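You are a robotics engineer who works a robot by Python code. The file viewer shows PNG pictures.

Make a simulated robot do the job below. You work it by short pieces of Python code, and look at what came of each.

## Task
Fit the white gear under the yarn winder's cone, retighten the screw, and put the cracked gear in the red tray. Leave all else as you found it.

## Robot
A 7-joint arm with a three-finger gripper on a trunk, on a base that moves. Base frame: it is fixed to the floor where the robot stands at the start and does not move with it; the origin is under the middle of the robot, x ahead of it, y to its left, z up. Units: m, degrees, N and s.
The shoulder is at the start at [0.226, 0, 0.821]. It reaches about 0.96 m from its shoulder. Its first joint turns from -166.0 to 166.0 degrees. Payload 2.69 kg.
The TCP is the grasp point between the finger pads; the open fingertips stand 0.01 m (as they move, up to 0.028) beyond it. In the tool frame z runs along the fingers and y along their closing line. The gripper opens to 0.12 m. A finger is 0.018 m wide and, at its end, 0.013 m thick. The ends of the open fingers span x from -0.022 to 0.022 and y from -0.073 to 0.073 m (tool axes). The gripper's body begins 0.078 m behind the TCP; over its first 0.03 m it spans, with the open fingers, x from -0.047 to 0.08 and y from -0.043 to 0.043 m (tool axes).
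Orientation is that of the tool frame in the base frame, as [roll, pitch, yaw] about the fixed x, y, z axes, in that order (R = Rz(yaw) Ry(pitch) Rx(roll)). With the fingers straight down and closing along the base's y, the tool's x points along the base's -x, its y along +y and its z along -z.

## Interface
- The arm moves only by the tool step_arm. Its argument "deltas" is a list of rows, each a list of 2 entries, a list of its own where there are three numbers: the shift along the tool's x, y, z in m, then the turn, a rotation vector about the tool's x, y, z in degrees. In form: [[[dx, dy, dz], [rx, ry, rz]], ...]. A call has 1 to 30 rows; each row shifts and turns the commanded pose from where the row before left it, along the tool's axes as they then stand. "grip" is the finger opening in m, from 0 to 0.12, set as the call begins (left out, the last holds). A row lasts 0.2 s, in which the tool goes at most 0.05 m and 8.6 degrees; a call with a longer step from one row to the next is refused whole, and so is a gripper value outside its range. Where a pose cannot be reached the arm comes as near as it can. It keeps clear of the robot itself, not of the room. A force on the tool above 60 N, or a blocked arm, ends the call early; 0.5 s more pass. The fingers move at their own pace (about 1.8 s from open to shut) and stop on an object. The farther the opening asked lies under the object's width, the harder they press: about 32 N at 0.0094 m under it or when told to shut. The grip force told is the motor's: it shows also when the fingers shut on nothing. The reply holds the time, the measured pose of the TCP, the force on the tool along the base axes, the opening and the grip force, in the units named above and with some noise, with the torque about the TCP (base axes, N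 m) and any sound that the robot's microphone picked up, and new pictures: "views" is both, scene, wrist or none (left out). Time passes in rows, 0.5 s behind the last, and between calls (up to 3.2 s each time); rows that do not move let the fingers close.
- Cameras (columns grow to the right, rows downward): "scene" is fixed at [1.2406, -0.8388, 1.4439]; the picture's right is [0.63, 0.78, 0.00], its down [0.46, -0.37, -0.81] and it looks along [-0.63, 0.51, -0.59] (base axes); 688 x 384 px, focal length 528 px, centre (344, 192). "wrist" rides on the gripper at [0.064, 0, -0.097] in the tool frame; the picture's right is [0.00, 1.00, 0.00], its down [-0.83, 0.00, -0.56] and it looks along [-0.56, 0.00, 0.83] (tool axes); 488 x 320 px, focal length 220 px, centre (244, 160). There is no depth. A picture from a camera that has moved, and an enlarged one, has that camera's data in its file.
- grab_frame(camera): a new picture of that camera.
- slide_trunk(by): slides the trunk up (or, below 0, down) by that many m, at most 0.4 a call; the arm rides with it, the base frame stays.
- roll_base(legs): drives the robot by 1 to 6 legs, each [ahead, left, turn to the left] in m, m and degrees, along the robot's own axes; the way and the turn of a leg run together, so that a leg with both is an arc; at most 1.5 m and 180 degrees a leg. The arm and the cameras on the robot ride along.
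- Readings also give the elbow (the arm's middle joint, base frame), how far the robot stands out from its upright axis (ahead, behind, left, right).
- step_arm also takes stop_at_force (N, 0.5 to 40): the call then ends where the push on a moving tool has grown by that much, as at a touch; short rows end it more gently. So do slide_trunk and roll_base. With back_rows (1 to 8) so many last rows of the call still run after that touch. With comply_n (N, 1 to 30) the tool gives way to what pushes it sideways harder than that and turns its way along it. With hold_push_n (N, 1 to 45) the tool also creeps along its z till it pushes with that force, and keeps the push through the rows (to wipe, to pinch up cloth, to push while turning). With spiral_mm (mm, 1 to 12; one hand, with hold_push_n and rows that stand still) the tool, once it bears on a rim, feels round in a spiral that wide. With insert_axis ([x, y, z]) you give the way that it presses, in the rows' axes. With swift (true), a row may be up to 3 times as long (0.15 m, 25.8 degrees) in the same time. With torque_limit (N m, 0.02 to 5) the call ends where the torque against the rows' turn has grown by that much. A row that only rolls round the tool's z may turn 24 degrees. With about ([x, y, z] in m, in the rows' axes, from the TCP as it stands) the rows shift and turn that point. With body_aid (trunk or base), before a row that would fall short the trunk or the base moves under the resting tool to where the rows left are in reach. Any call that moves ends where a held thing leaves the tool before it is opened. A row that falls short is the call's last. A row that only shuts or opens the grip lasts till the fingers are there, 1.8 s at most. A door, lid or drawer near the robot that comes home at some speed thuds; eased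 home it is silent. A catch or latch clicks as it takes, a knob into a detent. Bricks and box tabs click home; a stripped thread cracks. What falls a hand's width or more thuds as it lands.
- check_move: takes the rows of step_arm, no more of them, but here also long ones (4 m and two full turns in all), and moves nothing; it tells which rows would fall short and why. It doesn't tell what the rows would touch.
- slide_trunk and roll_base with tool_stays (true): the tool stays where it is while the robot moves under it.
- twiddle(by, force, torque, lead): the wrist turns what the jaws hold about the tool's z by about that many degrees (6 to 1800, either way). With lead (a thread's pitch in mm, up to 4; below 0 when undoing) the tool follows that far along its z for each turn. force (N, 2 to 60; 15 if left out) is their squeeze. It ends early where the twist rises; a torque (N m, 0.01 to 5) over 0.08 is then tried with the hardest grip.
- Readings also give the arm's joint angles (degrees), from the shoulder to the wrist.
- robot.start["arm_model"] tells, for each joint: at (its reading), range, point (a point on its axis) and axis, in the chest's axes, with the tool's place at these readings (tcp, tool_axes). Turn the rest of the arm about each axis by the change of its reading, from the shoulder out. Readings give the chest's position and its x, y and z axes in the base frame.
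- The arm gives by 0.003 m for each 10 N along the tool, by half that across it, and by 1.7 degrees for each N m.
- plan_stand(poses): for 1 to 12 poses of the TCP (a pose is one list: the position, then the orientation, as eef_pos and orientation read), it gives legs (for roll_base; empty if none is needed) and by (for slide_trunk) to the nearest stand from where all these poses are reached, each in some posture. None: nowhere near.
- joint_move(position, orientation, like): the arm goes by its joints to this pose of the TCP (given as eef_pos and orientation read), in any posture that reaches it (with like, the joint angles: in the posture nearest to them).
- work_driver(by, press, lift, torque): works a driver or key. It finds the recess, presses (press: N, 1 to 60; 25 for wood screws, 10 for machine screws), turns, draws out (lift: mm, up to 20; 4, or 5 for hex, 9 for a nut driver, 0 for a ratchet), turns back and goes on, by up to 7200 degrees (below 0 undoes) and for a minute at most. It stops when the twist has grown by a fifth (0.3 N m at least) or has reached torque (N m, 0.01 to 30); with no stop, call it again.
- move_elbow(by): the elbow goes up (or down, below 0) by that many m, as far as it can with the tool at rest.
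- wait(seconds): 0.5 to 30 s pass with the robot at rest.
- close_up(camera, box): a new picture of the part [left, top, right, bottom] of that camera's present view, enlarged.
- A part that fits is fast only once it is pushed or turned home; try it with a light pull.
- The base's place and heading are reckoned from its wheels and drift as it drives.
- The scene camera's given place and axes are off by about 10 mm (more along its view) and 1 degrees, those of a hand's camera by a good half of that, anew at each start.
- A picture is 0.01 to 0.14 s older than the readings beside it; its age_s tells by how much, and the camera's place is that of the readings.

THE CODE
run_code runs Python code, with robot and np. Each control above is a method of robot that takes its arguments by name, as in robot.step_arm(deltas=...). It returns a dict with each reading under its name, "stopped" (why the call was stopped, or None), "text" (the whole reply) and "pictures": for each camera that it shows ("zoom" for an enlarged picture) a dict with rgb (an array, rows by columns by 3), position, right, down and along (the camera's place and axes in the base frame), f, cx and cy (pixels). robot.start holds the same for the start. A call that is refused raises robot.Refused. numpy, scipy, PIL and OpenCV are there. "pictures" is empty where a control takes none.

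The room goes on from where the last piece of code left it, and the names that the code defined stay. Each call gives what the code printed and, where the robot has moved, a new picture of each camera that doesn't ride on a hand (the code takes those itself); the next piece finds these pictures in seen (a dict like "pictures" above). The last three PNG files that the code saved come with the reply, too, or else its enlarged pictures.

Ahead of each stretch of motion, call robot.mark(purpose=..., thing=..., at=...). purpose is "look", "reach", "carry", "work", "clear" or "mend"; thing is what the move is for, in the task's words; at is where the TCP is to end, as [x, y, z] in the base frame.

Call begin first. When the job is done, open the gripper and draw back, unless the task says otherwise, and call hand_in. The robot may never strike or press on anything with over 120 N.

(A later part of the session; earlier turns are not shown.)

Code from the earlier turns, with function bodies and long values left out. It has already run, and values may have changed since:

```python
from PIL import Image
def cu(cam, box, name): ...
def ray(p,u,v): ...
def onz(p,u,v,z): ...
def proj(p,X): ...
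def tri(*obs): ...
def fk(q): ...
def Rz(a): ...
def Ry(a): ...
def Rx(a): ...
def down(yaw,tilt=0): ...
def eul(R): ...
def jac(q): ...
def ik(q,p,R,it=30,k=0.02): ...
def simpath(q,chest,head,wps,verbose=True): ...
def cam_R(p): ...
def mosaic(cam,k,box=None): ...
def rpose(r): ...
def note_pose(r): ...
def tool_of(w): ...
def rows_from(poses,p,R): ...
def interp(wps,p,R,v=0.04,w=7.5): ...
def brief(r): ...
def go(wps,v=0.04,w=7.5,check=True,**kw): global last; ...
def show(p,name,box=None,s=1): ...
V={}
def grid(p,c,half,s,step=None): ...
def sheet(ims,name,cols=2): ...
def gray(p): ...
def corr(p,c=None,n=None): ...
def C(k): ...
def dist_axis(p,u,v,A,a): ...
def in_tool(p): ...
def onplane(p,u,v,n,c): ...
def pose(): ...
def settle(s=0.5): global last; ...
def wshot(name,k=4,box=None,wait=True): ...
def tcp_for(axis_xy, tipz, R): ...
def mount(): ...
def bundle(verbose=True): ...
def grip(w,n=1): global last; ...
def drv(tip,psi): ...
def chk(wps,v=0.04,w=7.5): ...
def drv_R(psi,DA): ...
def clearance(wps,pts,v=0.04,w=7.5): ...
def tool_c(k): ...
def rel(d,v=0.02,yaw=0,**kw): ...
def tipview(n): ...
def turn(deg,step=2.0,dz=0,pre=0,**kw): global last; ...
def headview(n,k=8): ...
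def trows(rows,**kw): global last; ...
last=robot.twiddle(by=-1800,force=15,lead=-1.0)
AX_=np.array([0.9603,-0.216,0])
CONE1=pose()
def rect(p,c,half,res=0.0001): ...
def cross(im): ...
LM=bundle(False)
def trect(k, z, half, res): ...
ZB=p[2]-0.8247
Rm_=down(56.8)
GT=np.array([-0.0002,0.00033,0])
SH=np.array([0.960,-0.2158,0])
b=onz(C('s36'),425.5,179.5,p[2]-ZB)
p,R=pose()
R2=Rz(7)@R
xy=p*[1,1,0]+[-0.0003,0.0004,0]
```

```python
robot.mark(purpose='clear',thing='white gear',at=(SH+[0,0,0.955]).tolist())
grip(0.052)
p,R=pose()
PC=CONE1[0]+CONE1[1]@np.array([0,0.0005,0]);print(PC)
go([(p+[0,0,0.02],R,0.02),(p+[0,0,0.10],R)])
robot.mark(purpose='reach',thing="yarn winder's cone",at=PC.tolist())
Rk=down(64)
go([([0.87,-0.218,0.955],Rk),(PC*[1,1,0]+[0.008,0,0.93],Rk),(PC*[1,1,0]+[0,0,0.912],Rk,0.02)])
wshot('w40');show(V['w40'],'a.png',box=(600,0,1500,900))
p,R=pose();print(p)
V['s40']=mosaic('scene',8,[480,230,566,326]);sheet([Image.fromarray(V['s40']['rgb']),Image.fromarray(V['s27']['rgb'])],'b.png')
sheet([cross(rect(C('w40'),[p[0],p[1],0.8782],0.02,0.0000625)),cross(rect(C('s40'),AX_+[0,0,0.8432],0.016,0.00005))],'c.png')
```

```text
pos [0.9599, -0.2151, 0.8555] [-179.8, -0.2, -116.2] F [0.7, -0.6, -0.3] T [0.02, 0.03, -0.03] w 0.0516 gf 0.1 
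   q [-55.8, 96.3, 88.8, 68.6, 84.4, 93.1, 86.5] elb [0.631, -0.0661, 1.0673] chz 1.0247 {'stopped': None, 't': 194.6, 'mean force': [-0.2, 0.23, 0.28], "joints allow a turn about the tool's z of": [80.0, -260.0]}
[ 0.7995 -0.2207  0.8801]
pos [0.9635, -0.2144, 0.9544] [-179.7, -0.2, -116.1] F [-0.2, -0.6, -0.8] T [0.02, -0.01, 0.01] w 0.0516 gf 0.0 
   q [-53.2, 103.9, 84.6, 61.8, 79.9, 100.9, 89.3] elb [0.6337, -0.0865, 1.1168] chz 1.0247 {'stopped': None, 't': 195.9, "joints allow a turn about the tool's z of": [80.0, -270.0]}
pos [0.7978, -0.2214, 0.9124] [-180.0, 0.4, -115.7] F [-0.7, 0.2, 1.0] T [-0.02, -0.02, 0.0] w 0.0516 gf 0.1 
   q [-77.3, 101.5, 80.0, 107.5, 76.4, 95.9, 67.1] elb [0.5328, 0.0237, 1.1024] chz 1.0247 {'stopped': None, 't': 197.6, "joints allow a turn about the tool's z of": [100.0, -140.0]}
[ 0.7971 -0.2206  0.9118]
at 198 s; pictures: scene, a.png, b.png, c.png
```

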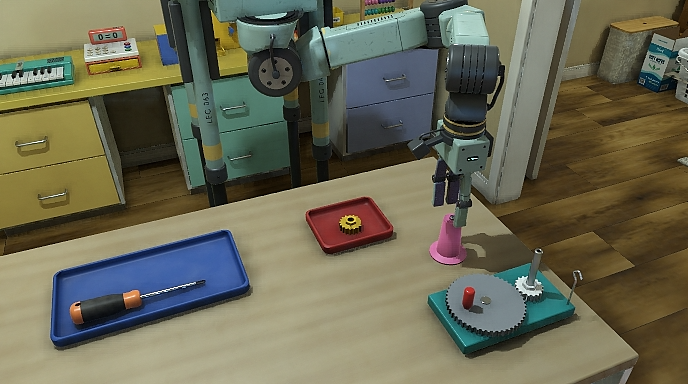

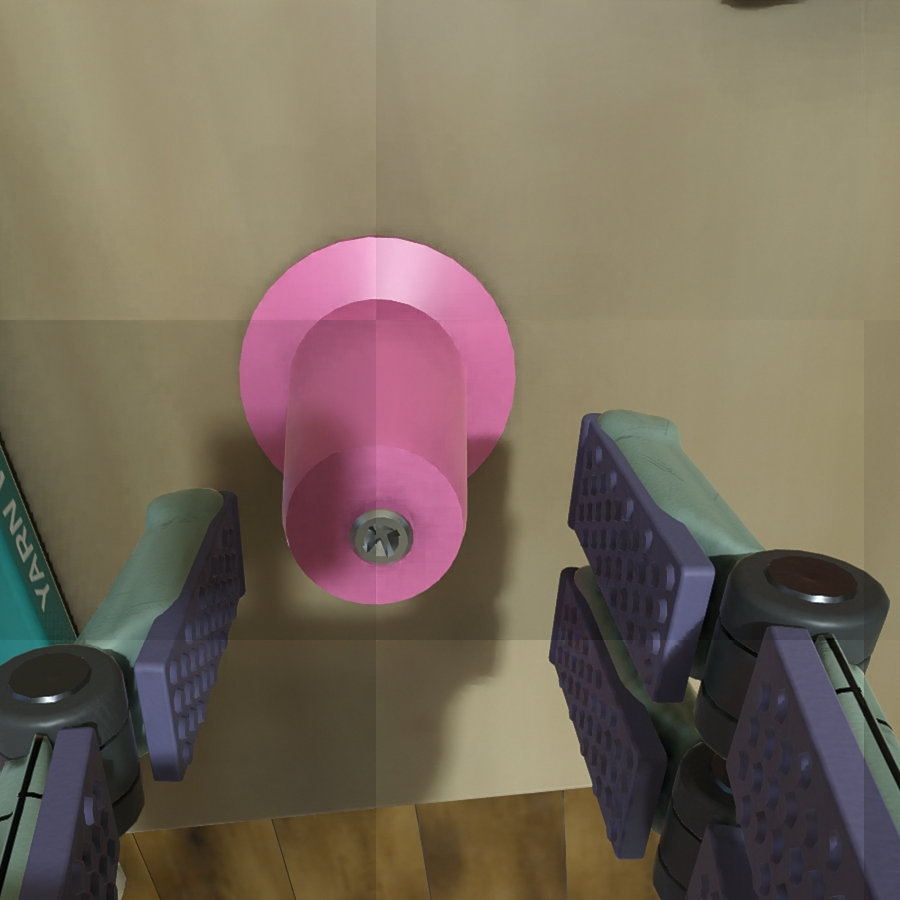

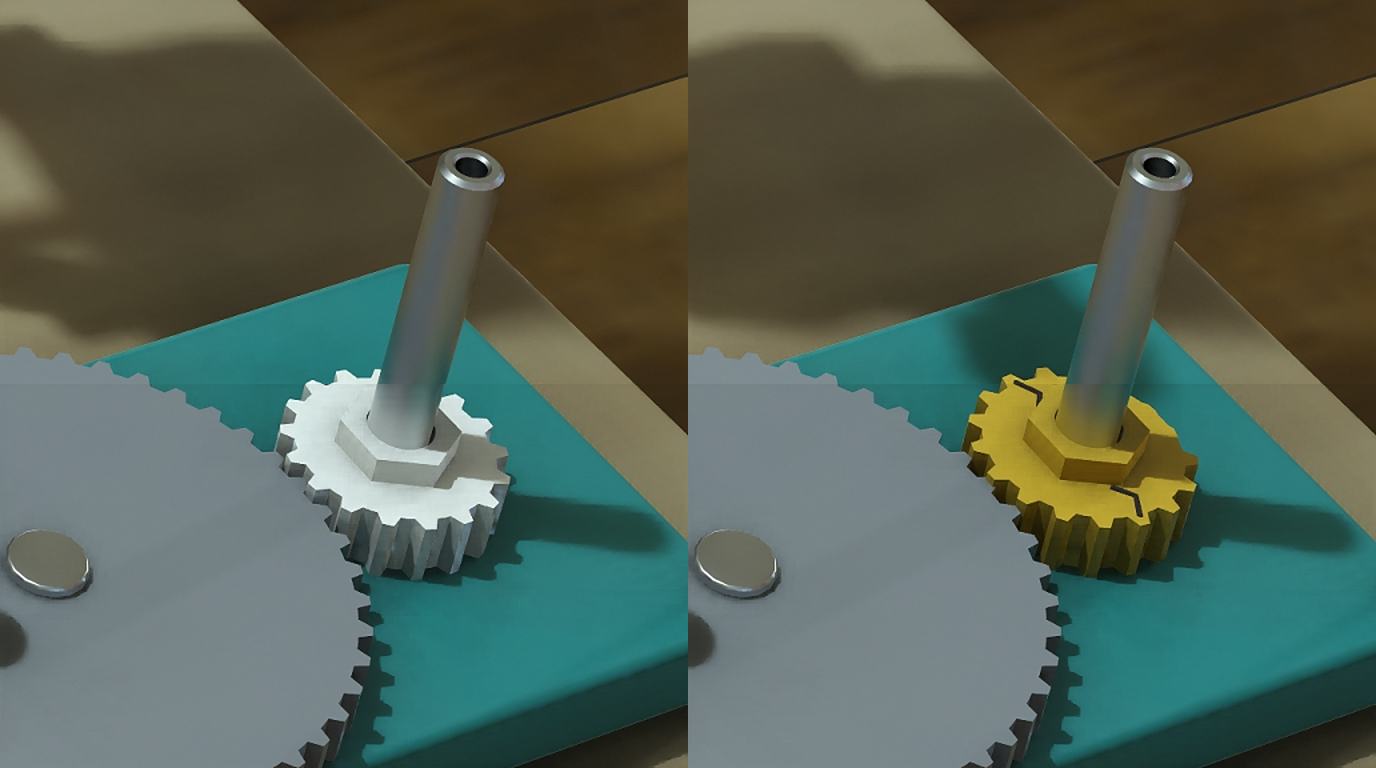

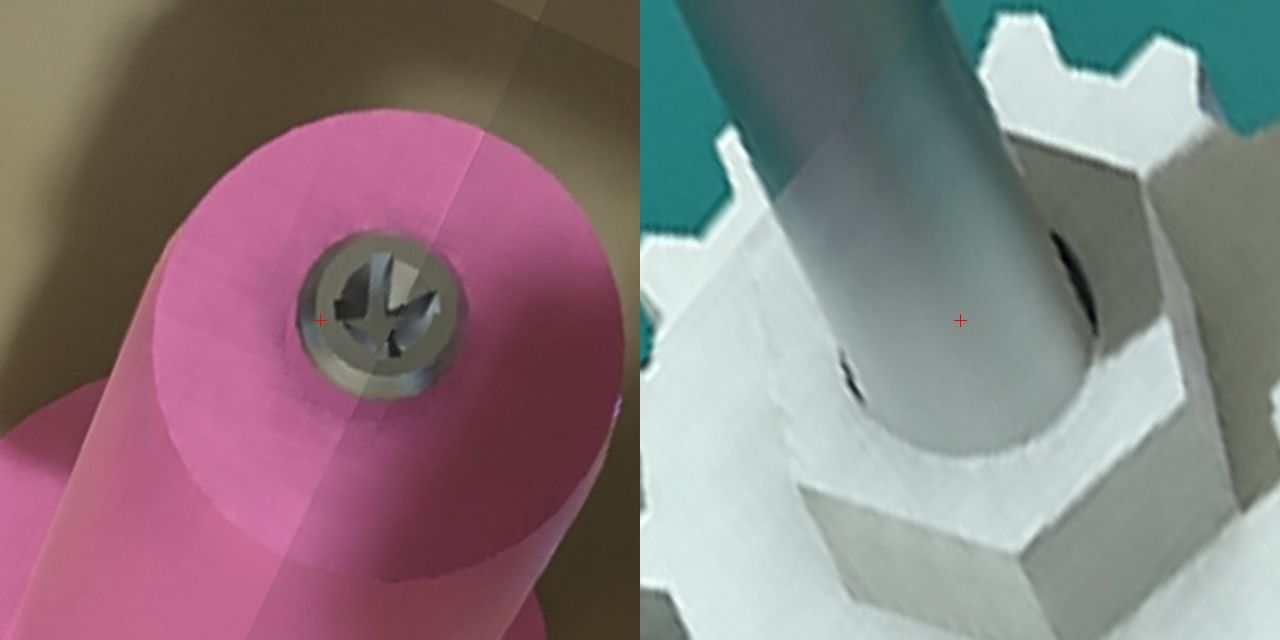

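```python
ct=onz(in_tool(V['w25']),1009.5,613,0.002);print('cone top in tool before',ct)
xy=p*[1,1,0]+[0.0043,-0.0016,0]-Rk@np.array([0,0.0004,0])
go([(xy+[0,0,0.902],Rk,0.006),(xy+[0,0,0.880],Rk,0.011)],check=False)
wshot('w41',k=8,box=[190,100,310,180])
grip(0.0)
wshot('w42',k=8,box=[190,100,310,180]);wshot('w42b',wait=False);CONE2=pose();print(CONE2)
sheet([trect('w41',0.002,0.02,0.0000625),trect('w42',0.002,0.02,0.0000625),trect('w26',0.002,0.02,0.0000625),trect('w24',0.002,0.02,0.0000625)],'b.png')
sheet([trect('w42b',0.077,0.04,0.000125),trect('w26',0.077,0.04,0.000125)],'c.png')
```

```text
cone top in tool before [0.0031 0.0004 0.002 ]
pos [0.8011, -0.2243, 0.8806] [179.9, -0.2, -116.2] F [-0.4, 0.1, 0.5] T [0.01, 0.0, 0.02] w 0.0516 gf 0.2 
   q [-76.5, 99.2, 83.1, 107.7, 79.0, 93.7, 67.5] elb [0.5392, 0.0228, 1.0857] chz 1.0247 {'stopped': None, 't': 199.3, "joints allow a turn about the tool's z of": [100.0, -200.0]}
pos [0.801, -0.2242, 0.8811] [179.9, -0.2, -116.2] F [-0.3, -0.2, 0.6] T [0.0, 0.05, 0.02] w 0.0343 gf 31.9 
   q [-76.5, 99.2, 83.1, 107.7, 78.9, 93.7, 67.5] elb [0.5392, 0.0228, 1.0857] chz 1.0247 {'stopped': None, 't': 200.8, 'mean force': [0.0, -0.09, 0.16], "joints allow a turn about the tool's z of": [100.0, -200.0]}
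(array([ 0.8016, -0.2237,  0.8808]), array([[-0.4414, -0.8973, -0.0035],
       [-0.8973,  0.4415, -0.0021],
       [ 0.0034,  0.0022, -1.    ]]))
at 201 s; pictures: scene, b.png, c.png
```

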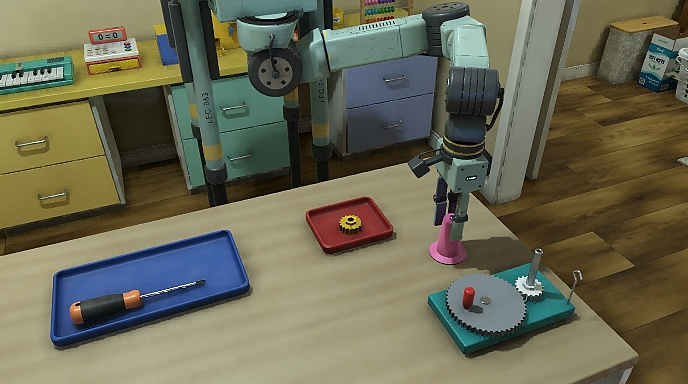

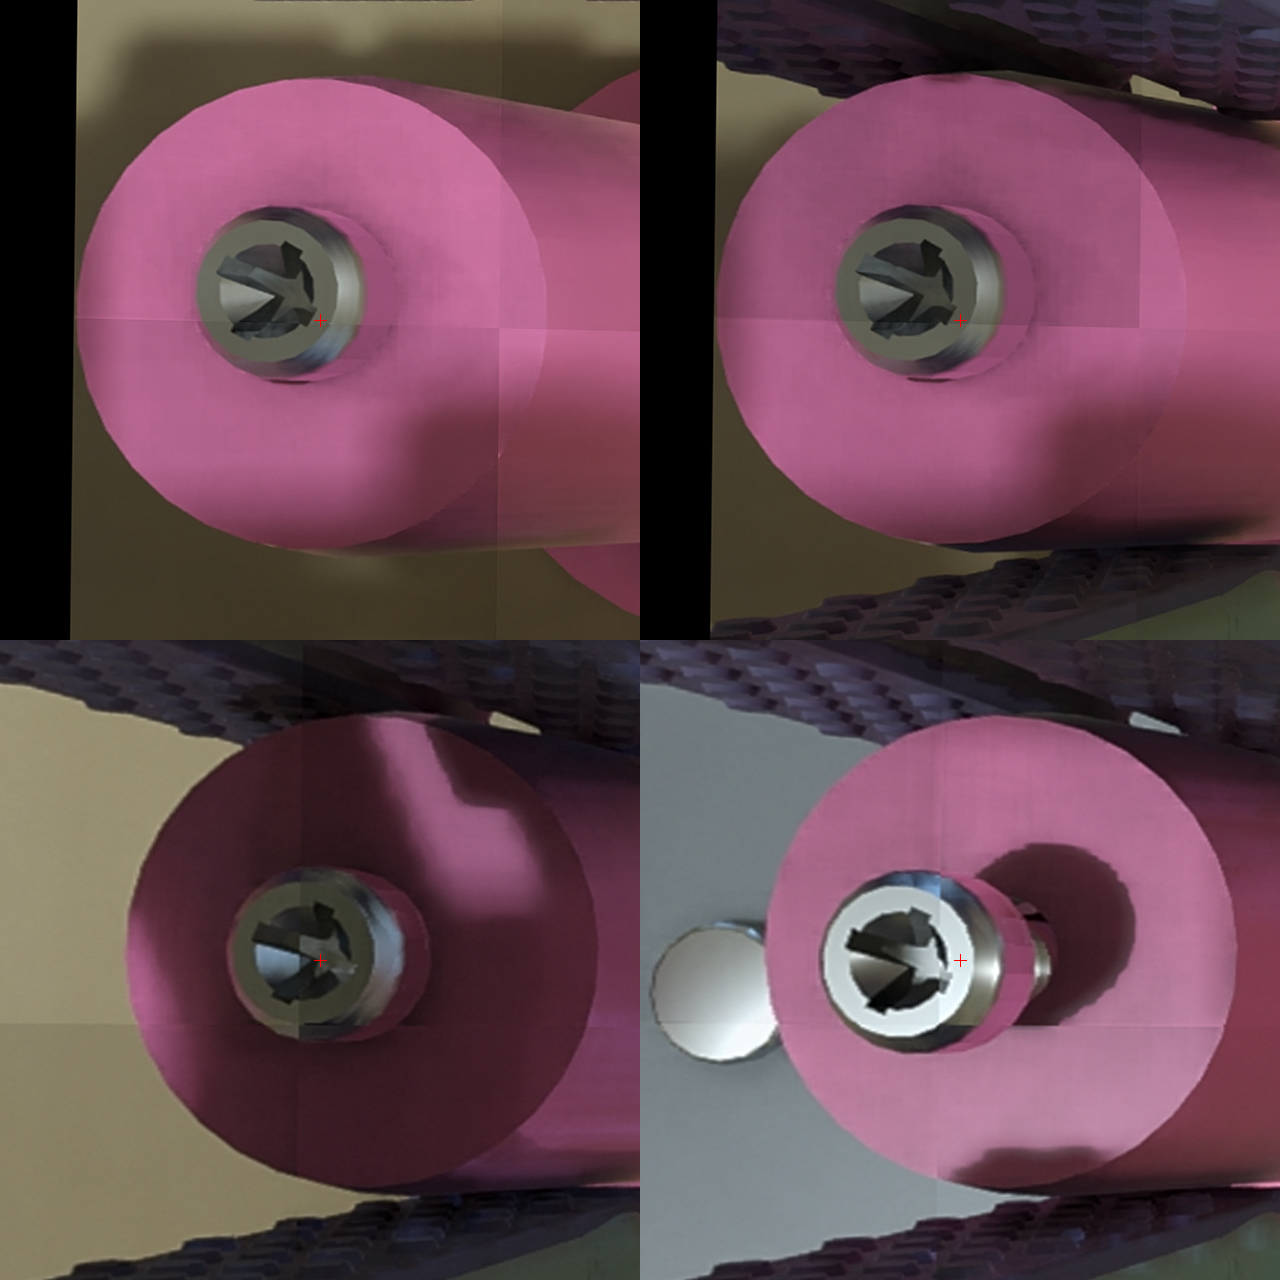

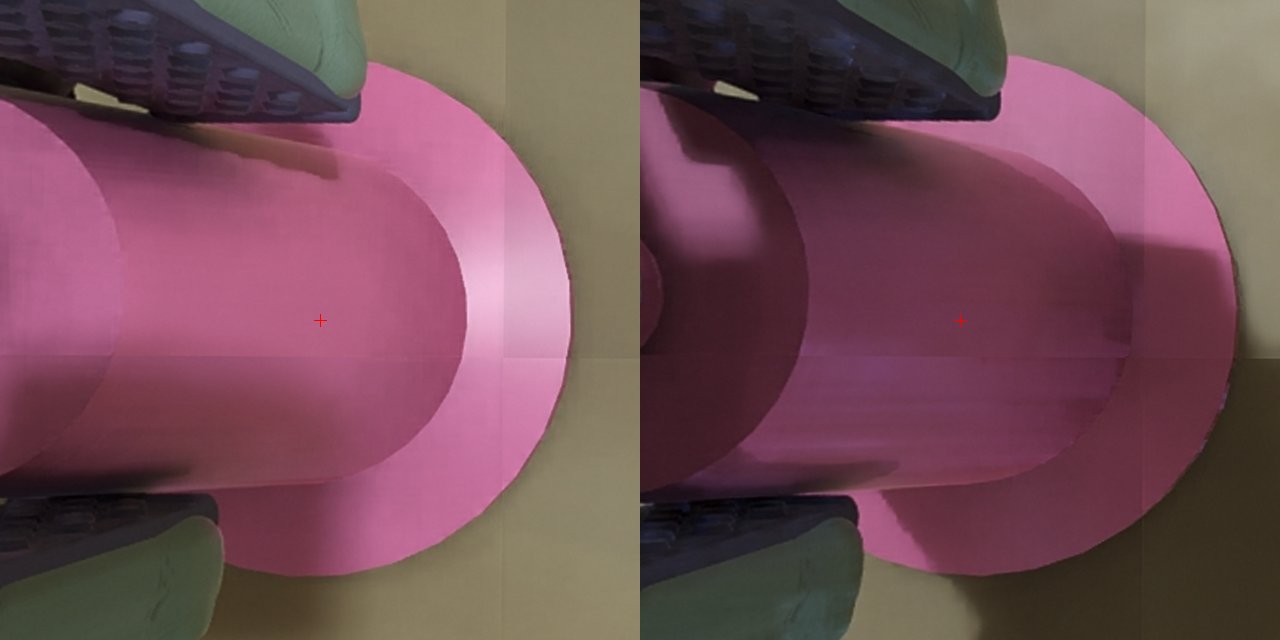

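```python
SH=np.array([0.960,-0.2152,0]);Rc=down(156.8);CT=np.array([-0.0006,0.0002,0])
robot.mark(purpose='carry',thing="yarn winder's cone",at=(SH+[0,0,0.918]).tolist())
p,R=pose();xy=SH-Rc@CT
go([(p+[0,0,0.012],R,0.012),(p+[0.005,0,0.06],down(75)),([0.885,-0.218,1.008],down(120)),(xy+[0,0,1.006],Rc,0.025)],w=8.4)
wshot('w43');V['s43']=mosaic('scene',4,[430,150,602,342])
show(V['w43'],'a.png',box=(600,0,1500,900));show(V['s43'],'b.png',s=1.5)
p,R=pose();print(p,R[:,2],p+R@(CT+[0,0,0.08]))
sheet([cross(rect(C('w43'),SH+[0,0,0.8372],0.032)),cross(rect(C('s43'),SH+[0,0,p[2]-0.077],0.04,0.000125))],'c.png')
```

```text
pos [0.9607, -0.2149, 1.0052] [-179.7, -0.4, -23.1] F [0.2, -0.1, -0.5] T [0.0, -0.01, -0.02] w 0.0343 gf 32.3 
   q [-51.5, 112.3, 91.2, 57.1, 70.7, 100.7, -0.6] elb [0.6245, -0.1041, 1.1611] chz 1.0247 {'stopped': None, 't': 204.8, "joints allow a turn about the tool's z of": [170.0, -170.0]}
[ 0.96   -0.2159  1.0059] [ 0.0073  0.0026 -1.    ] [ 0.9599 -0.2156  0.9259]
at 205 s; pictures: scene, a.png, b.png, c.png
```

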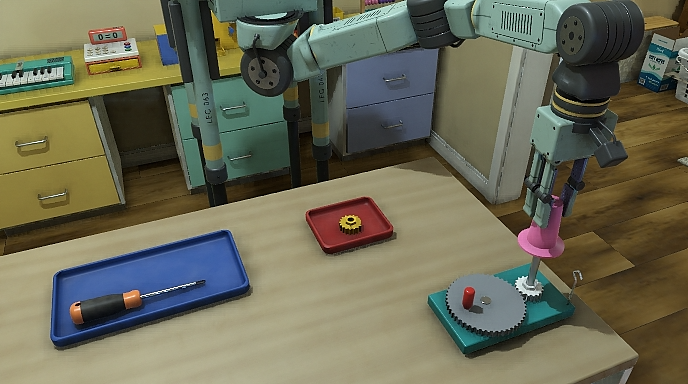

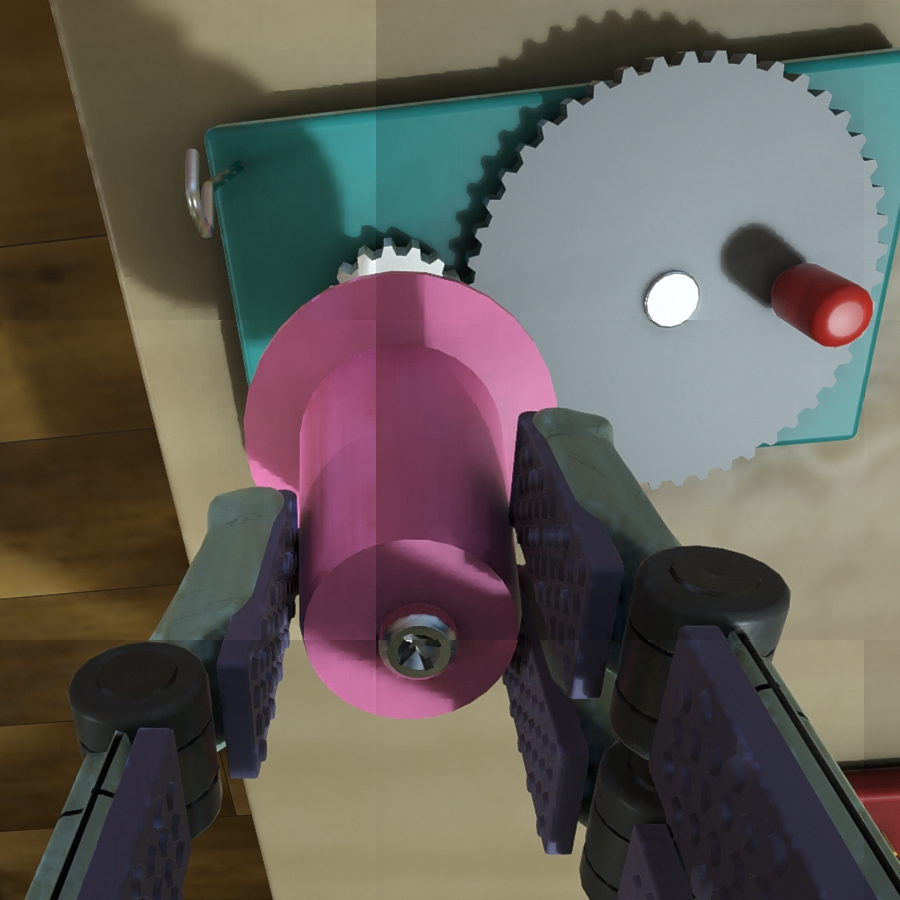

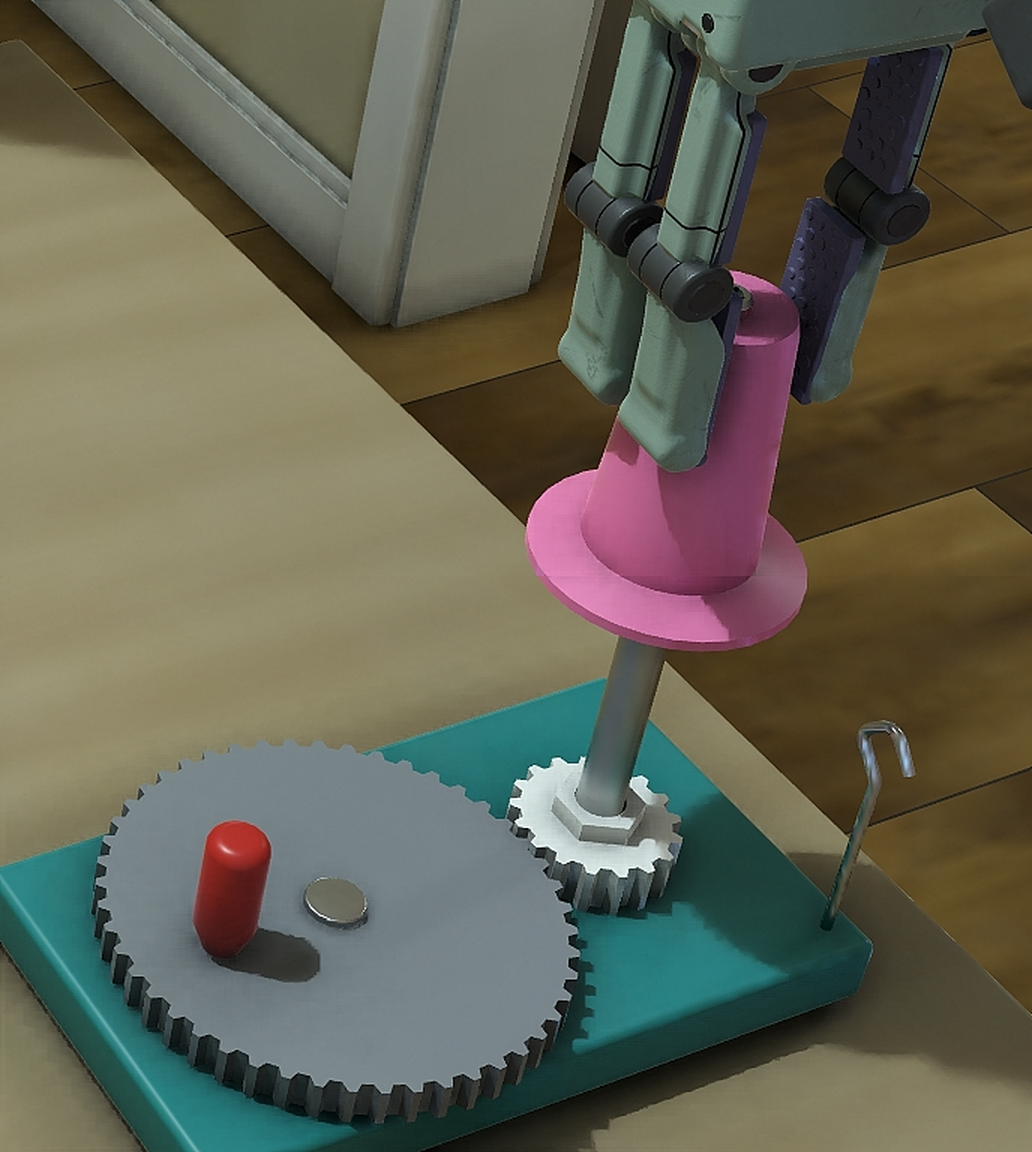

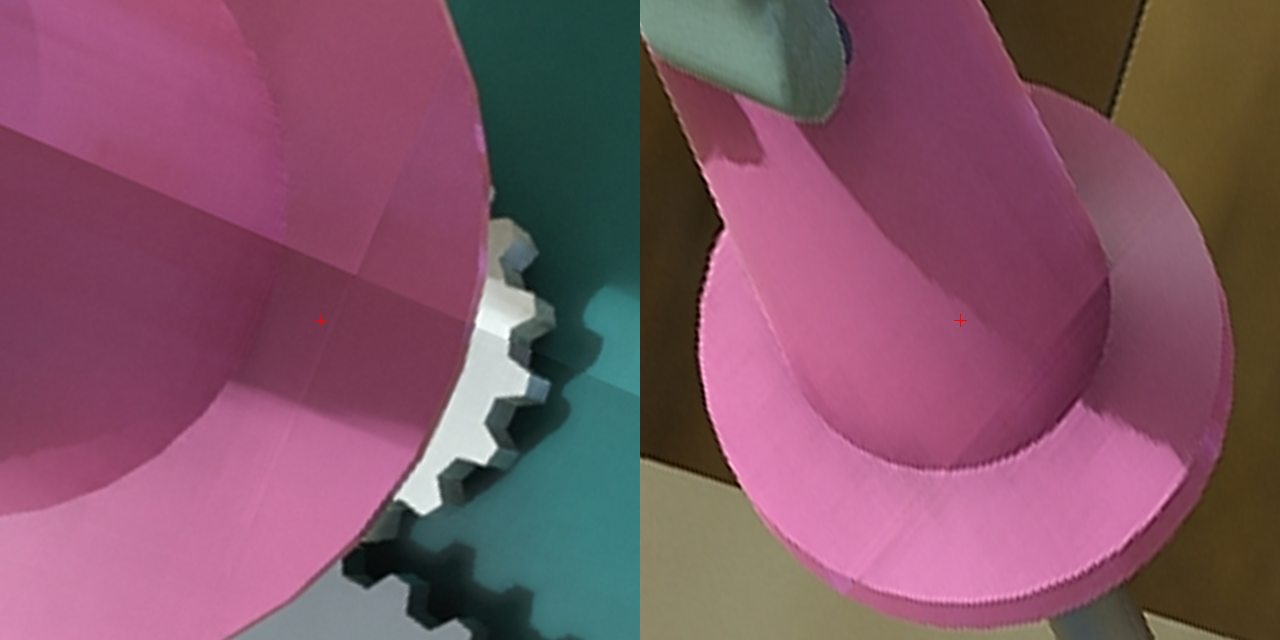

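```python
print(onz(C('w43'),1272,298.5,LM['axle'][2])-LM['axle'])
robot.mark(purpose='work',thing="yarn winder's cone",at=(SH+[0,0,0.918]).tolist())
p,R=pose();xy=p*[1,1,0]+[0.0005,0.0003,0]
Rc=Rz(93)@CONE2[1]
go([(xy+[0,0,0.988],Rc,0.004),(xy+[0,0,0.976],Rc,0.0015)],stop_at_force=4,check=False)
if not last['stopped']:
    p,R=pose();go([(p*[1,1,0]+[0,0,0.928],R,0.005)],stop_at_force=6,check=False)
wshot('w44');V['s44']=mosaic('scene',4,[430,190,602,382]);brief(last)
show(V['w44'],'a.png',box=(600,0,1500,900));show(V['s44'],'b.png',s=1.2)
```

```text
[-0.0001  0.0008  0.    ]
pos [0.9622, -0.2167, 0.9766] [179.8, -0.3, -23.3] F [-0.3, -0.7, -0.5] T [0.04, 0.03, 0.03] w 0.0343 gf 32.0 
   q [-52.5, 110.2, 91.9, 59.7, 71.3, 98.3, -1.5] elb [0.6261, -0.0949, 1.1465] chz 1.0247 {'stopped': None, 't': 208.5, "joints allow a turn about the tool's z of": [170.0, -170.0]}
pos [0.9629, -0.2147, 0.927] [179.8, -0.3, -23.3] F [-0.4, 0.3, -0.1] T [0.01, -0.01, 0.02] w 0.0343 gf 31.8 
   q [-54.1, 106.7, 93.6, 64.0, 73.2, 94.0, -3.3] elb [0.6283, -0.0824, 1.1285] chz 1.0247 {'stopped': None, 't': 210.9, "joints allow a turn about the tool's z of": [170.0, -170.0]}
pos [0.9629, -0.2147, 0.9272] [179.8, -0.3, -23.3] F [-0.4, -1.0, -0.8] T [-0.03, 0.0, 0.04] w 0.0343 gf 32.0 
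   q [-54.1, 106.7, 93.5, 64.0, 73.2, 94.0, -3.3] elb [0.6283, -0.0824, 1.1285] chz 1.0247 {'stopped': None, 't': 211.4, 'mean force': [-0.17, -0.01, -0.84]}
at 211 s; pictures: scene, a.png, b.png
```

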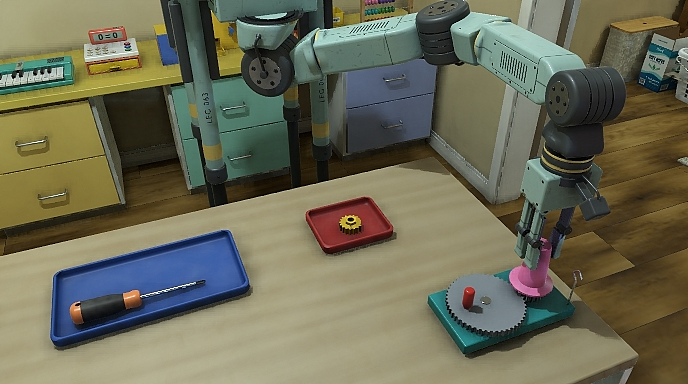

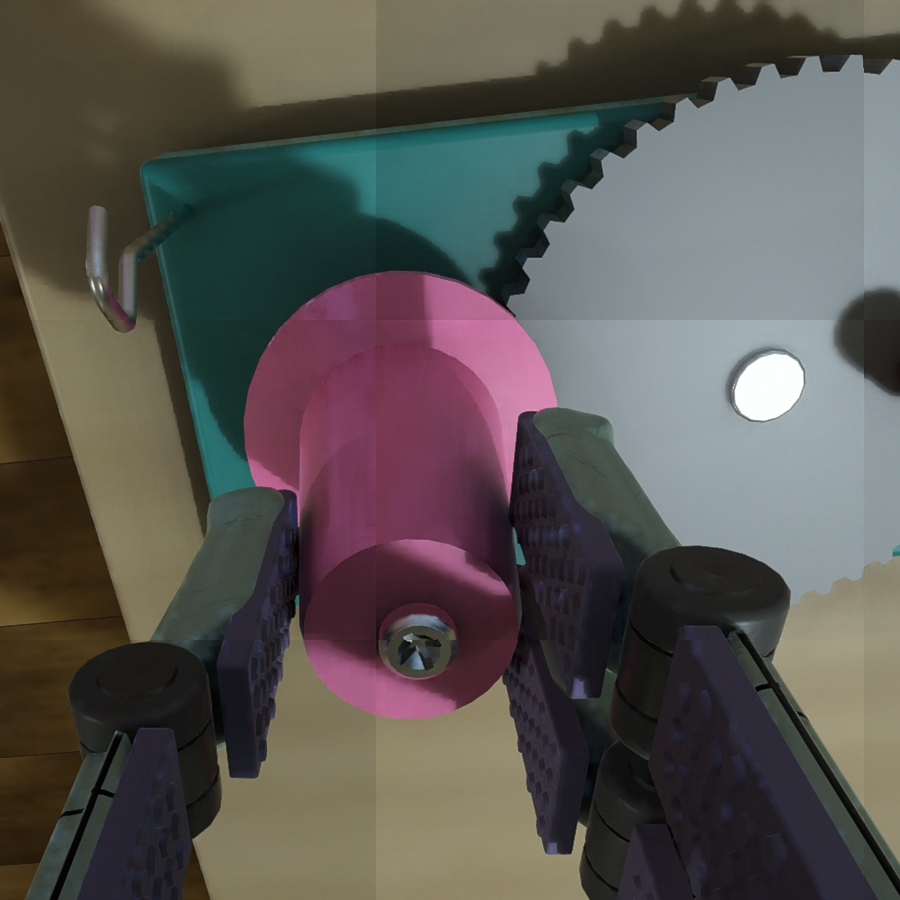

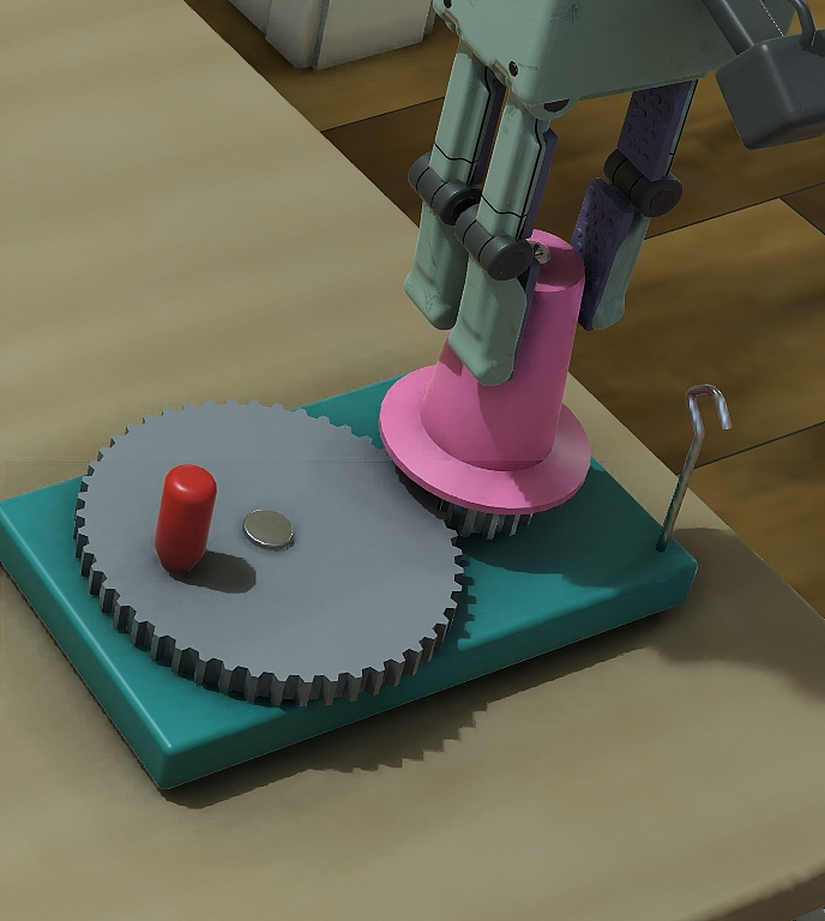

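```python
e=onz(C('w44'),1368,386,LM['axle'][2])-LM['axle'];p,R=pose();c=p+R@(CT+[0,0,0.06])-e;print(e,c)
d=np.clip((np.array([0.9601,-0.2158,0])-c)*[1,1,0],-0.0012,0.0012);print(d)
xy=p*[1,1,0]+d
go([(xy+[0,0,0.926],R,0.002),(xy+[0,0,0.913],R,0.0012)],stop_at_force=6,check=False)
wshot('w45');V['s45']=mosaic('scene',4,[430,190,602,382]);brief(last)
show(V['w45'],'a.png',box=(800,400,1250,800),s=2);sheet([Image.fromarray(V['s45']['rgb']),Image.fromarray(V['s23']['rgb'])],'b.png')
```

```text
[0.0006 0.0021 0.    ] [ 0.9609 -0.2167  0.8672]
[-0.0008  0.0009 -0.    ]
pos [0.961, -0.2141, 0.9238] [179.7, -0.4, -22.7] F [1.0, -0.3, 1.7] T [-0.05, -0.03, 0.02] w 0.0343 gf 32.0 
   q [-54.5, 106.6, 93.6, 64.8, 73.3, 93.5, -4.1] elb [0.6259, -0.08, 1.1229] chz 1.0247 {'stopped': "stopped in row 7: the force on the tool changed by as much as was asked; the commanded pose now lies on the row's line, as far along as the tool got", 't': 213.3, "joints allow a turn about the tool's z of": [170.0, -170.0], 'stopped in row 7': "the force on the tool changed by as much as was asked; the commanded pose now lies on the row's line, as far along as the tool got"}
pos [0.9609, -0.2141, 0.9238] [179.8, -0.4, -22.8] F [2.8, -0.4, 0.2] T [-0.03, -0.05, 0.0] w 0.0343 gf 31.9 
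   q [-54.7, 106.6, 93.6, 65.0, 73.3, 93.4, -4.2] elb [0.6259, -0.08, 1.1229] chz 1.0247 {'stopped': None, 't': 213.8, 'mean force': [2.0, -0.99, 0.1]}
at 214 s; pictures: scene, a.png, b.png
```

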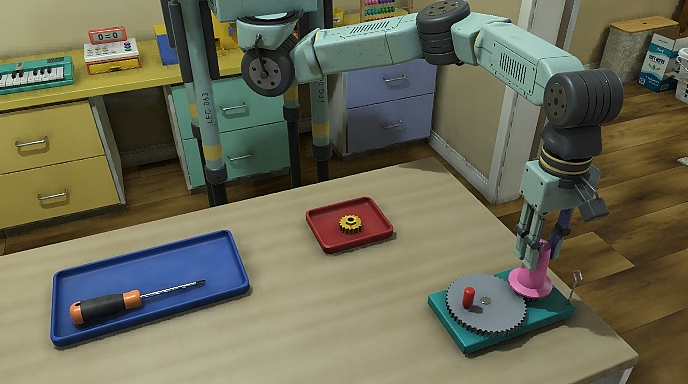

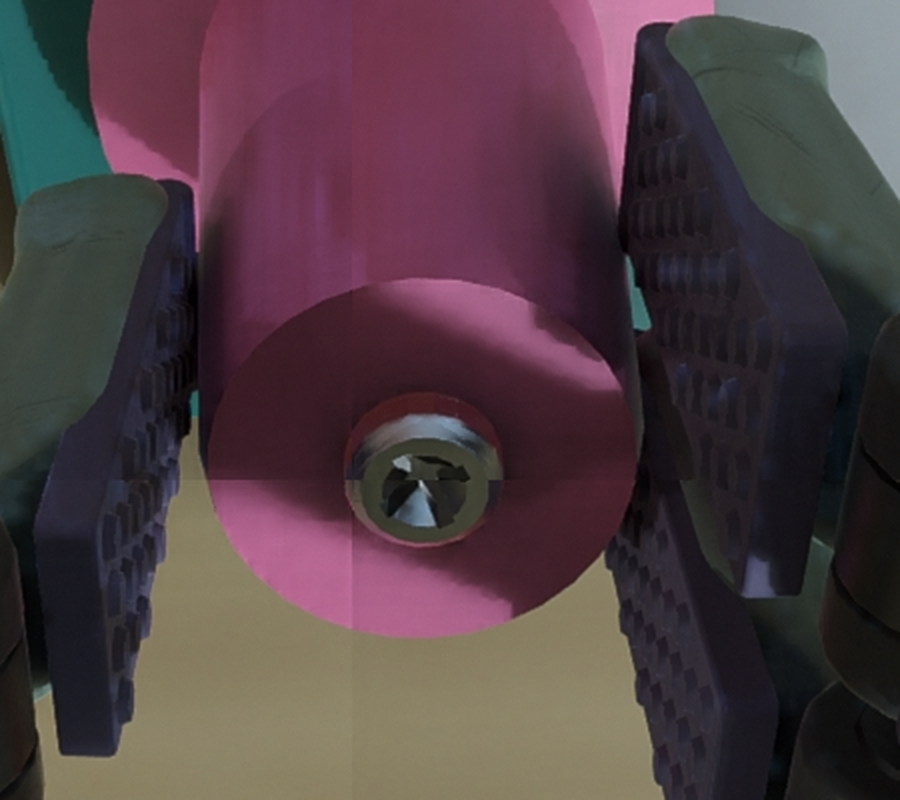

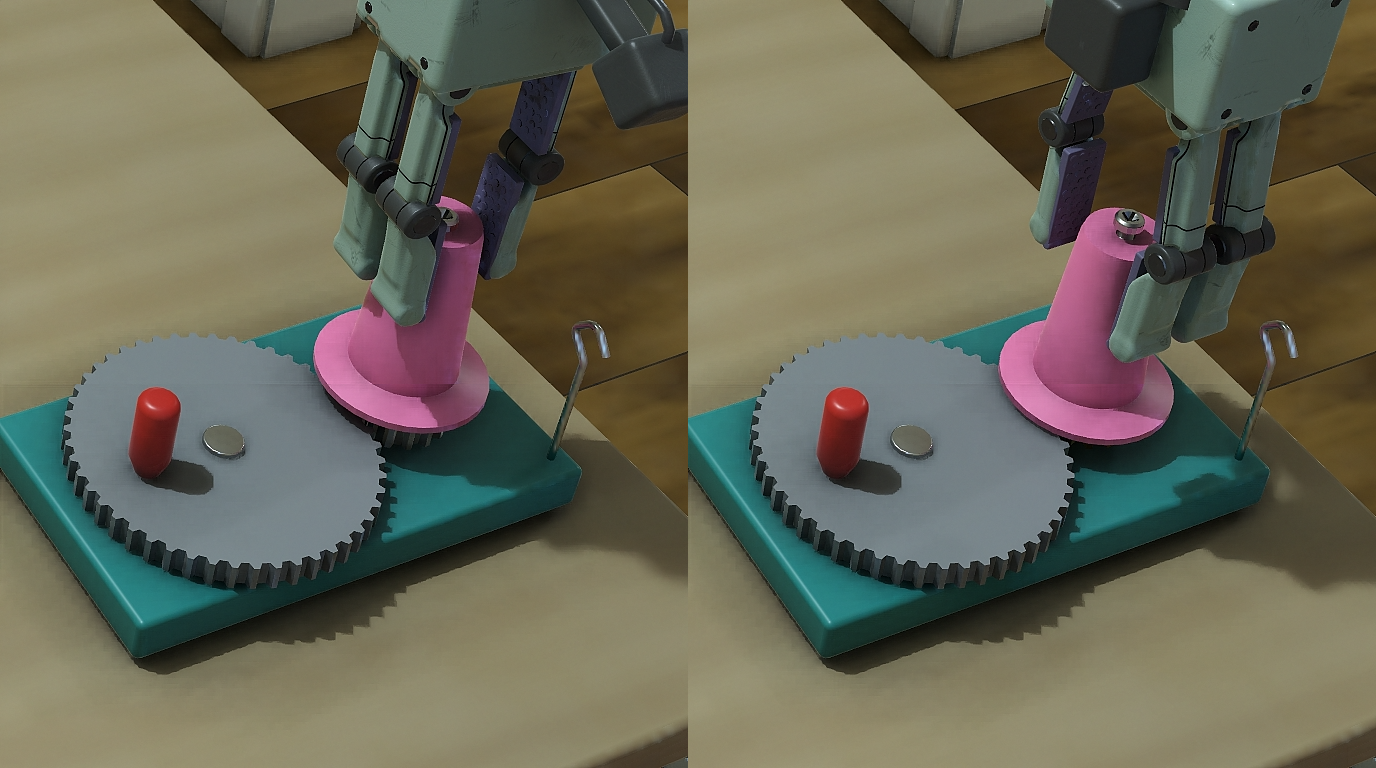

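```python
p,R=pose();xy=p*[1,1,0]+[0.0007,-0.0004,0]
go([(xy+[0,0,p[2]+0.0002],R,0.0005),(xy+[0,0,0.913],R,0.0012)],stop_at_force=6,check=False)
wshot('w45');V['s45']=mosaic('scene',4,[430,190,602,382]);brief(last)
show(V['w45'],'a.png',box=(800,400,1250,800),s=2);sheet([Image.fromarray(V['s45']['rgb']),Image.fromarray(V['s23']['rgb'])],'b.png')
```

```text
pos [0.961, -0.2142, 0.9238] [179.7, -0.3, -22.8] F [-0.5, -0.2, 0.5] T [0.0, 0.02, -0.01] w 0.0343 gf 31.5 
   q [-54.5, 106.6, 93.6, 64.8, 73.3, 93.5, -4.1] elb [0.6257, -0.0807, 1.1269] chz 1.0246 {'stopped': "stopped in row 7: the force on the tool changed by as much as was asked; the commanded pose now lies on the row's line, as far along as the tool got", 't': 215.6, "joints allow a turn about the tool's z of": [170.0, -170.0], 'stopped in row 7': "the force on the tool changed by as much as was asked; the commanded pose now lies on the row's line, as far along as the tool got"}
pos [0.961, -0.2142, 0.9238] [179.8, -0.3, -22.8] F [0.6, 0.0, 0.2] T [0.03, -0.05, 0.0] w 0.0343 gf 32.2 
   q [-54.5, 106.6, 93.7, 64.8, 73.3, 93.5, -4.1] elb [0.6257, -0.0807, 1.1269] chz 1.0247 {'stopped': None, 't': 216.1, 'mean force': [0.43, 0.09, 0.63]}
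at 216 s; pictures: scene, a.png, b.png
```

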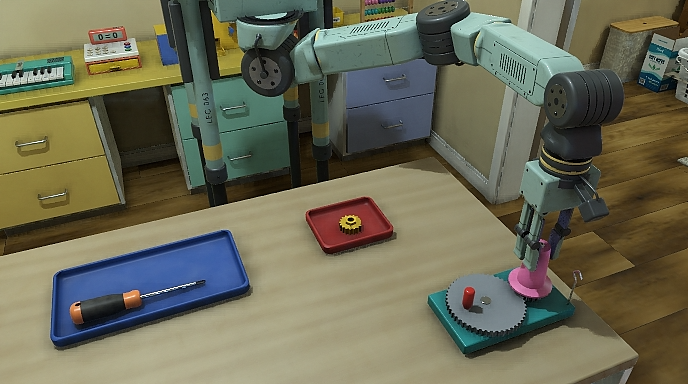

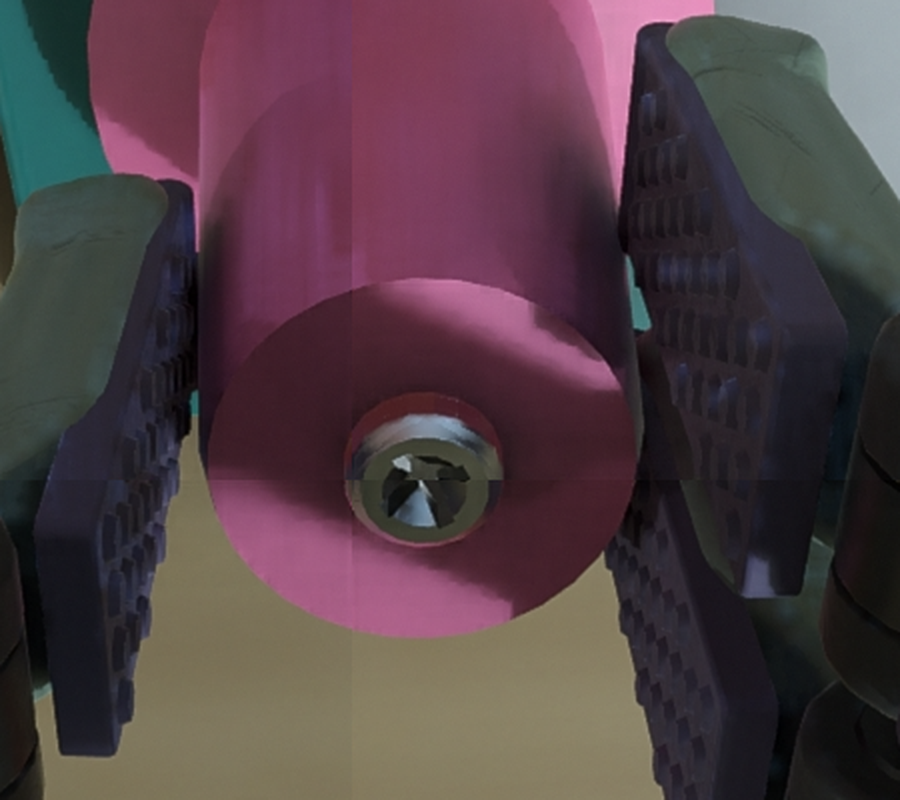

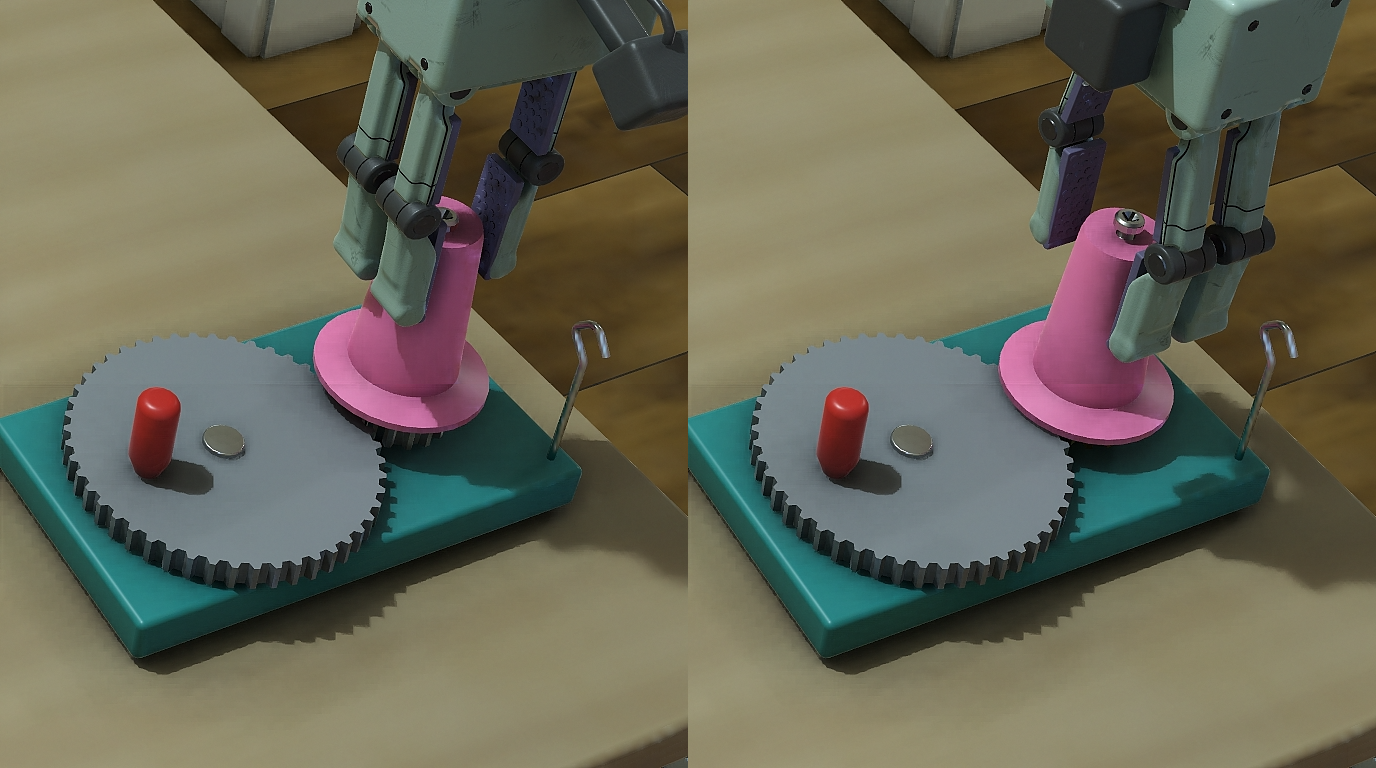

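```python
trows([[0.0003,0,0]]*3+[[0,0,0]]*4,hold_push_n=4)
if last['eef_pos'][2]>0.9215:
    trows([[0,0,0,0,0,1]]*4+[[0,0,0,0,0,-1]]*8+[[0,0,0,0,0,1]]*4,hold_push_n=4)
wshot('w45');V['s45']=mosaic('scene',4,[430,190,602,382]);brief(last)
show(V['w45'],'a.png',box=(800,400,1250,800),s=2);sheet([Image.fromarray(V['s45']['rgb']),Image.fromarray(V['s23']['rgb'])],'b.png')
```

```text
pos [0.9619, -0.2154, 0.9177] [179.8, -0.3, -22.9] F [1.4, -0.7, 4.5] T [0.07, 0.01, 0.0] w 0.0343 gf 32.3 
   q [-54.4, 106.1, 94.0, 64.9, 73.6, 93.1, -4.2] elb [0.6275, -0.0813, 1.1218] chz 1.0248 {'stopped': None, 't': 217.7, 'mean force': [0.14, 0.28, 1.71], "joints allow a turn about the tool's z of": [170.0, -170.0]}
pos [0.9619, -0.2154, 0.9177] [179.8, -0.3, -22.9] F [0.6, -0.3, 3.7] T [0.02, 0.06, 0.0] w 0.0343 gf 32.1 
   q [-54.4, 106.1, 94.0, 64.9, 73.6, 93.1, -4.2] elb [0.6275, -0.0813, 1.1218] chz 1.0248 {'stopped': None, 't': 218.2, 'mean force': [0.14, 0.04, 3.55]}
at 218 s; pictures: scene, a.png, b.png
```

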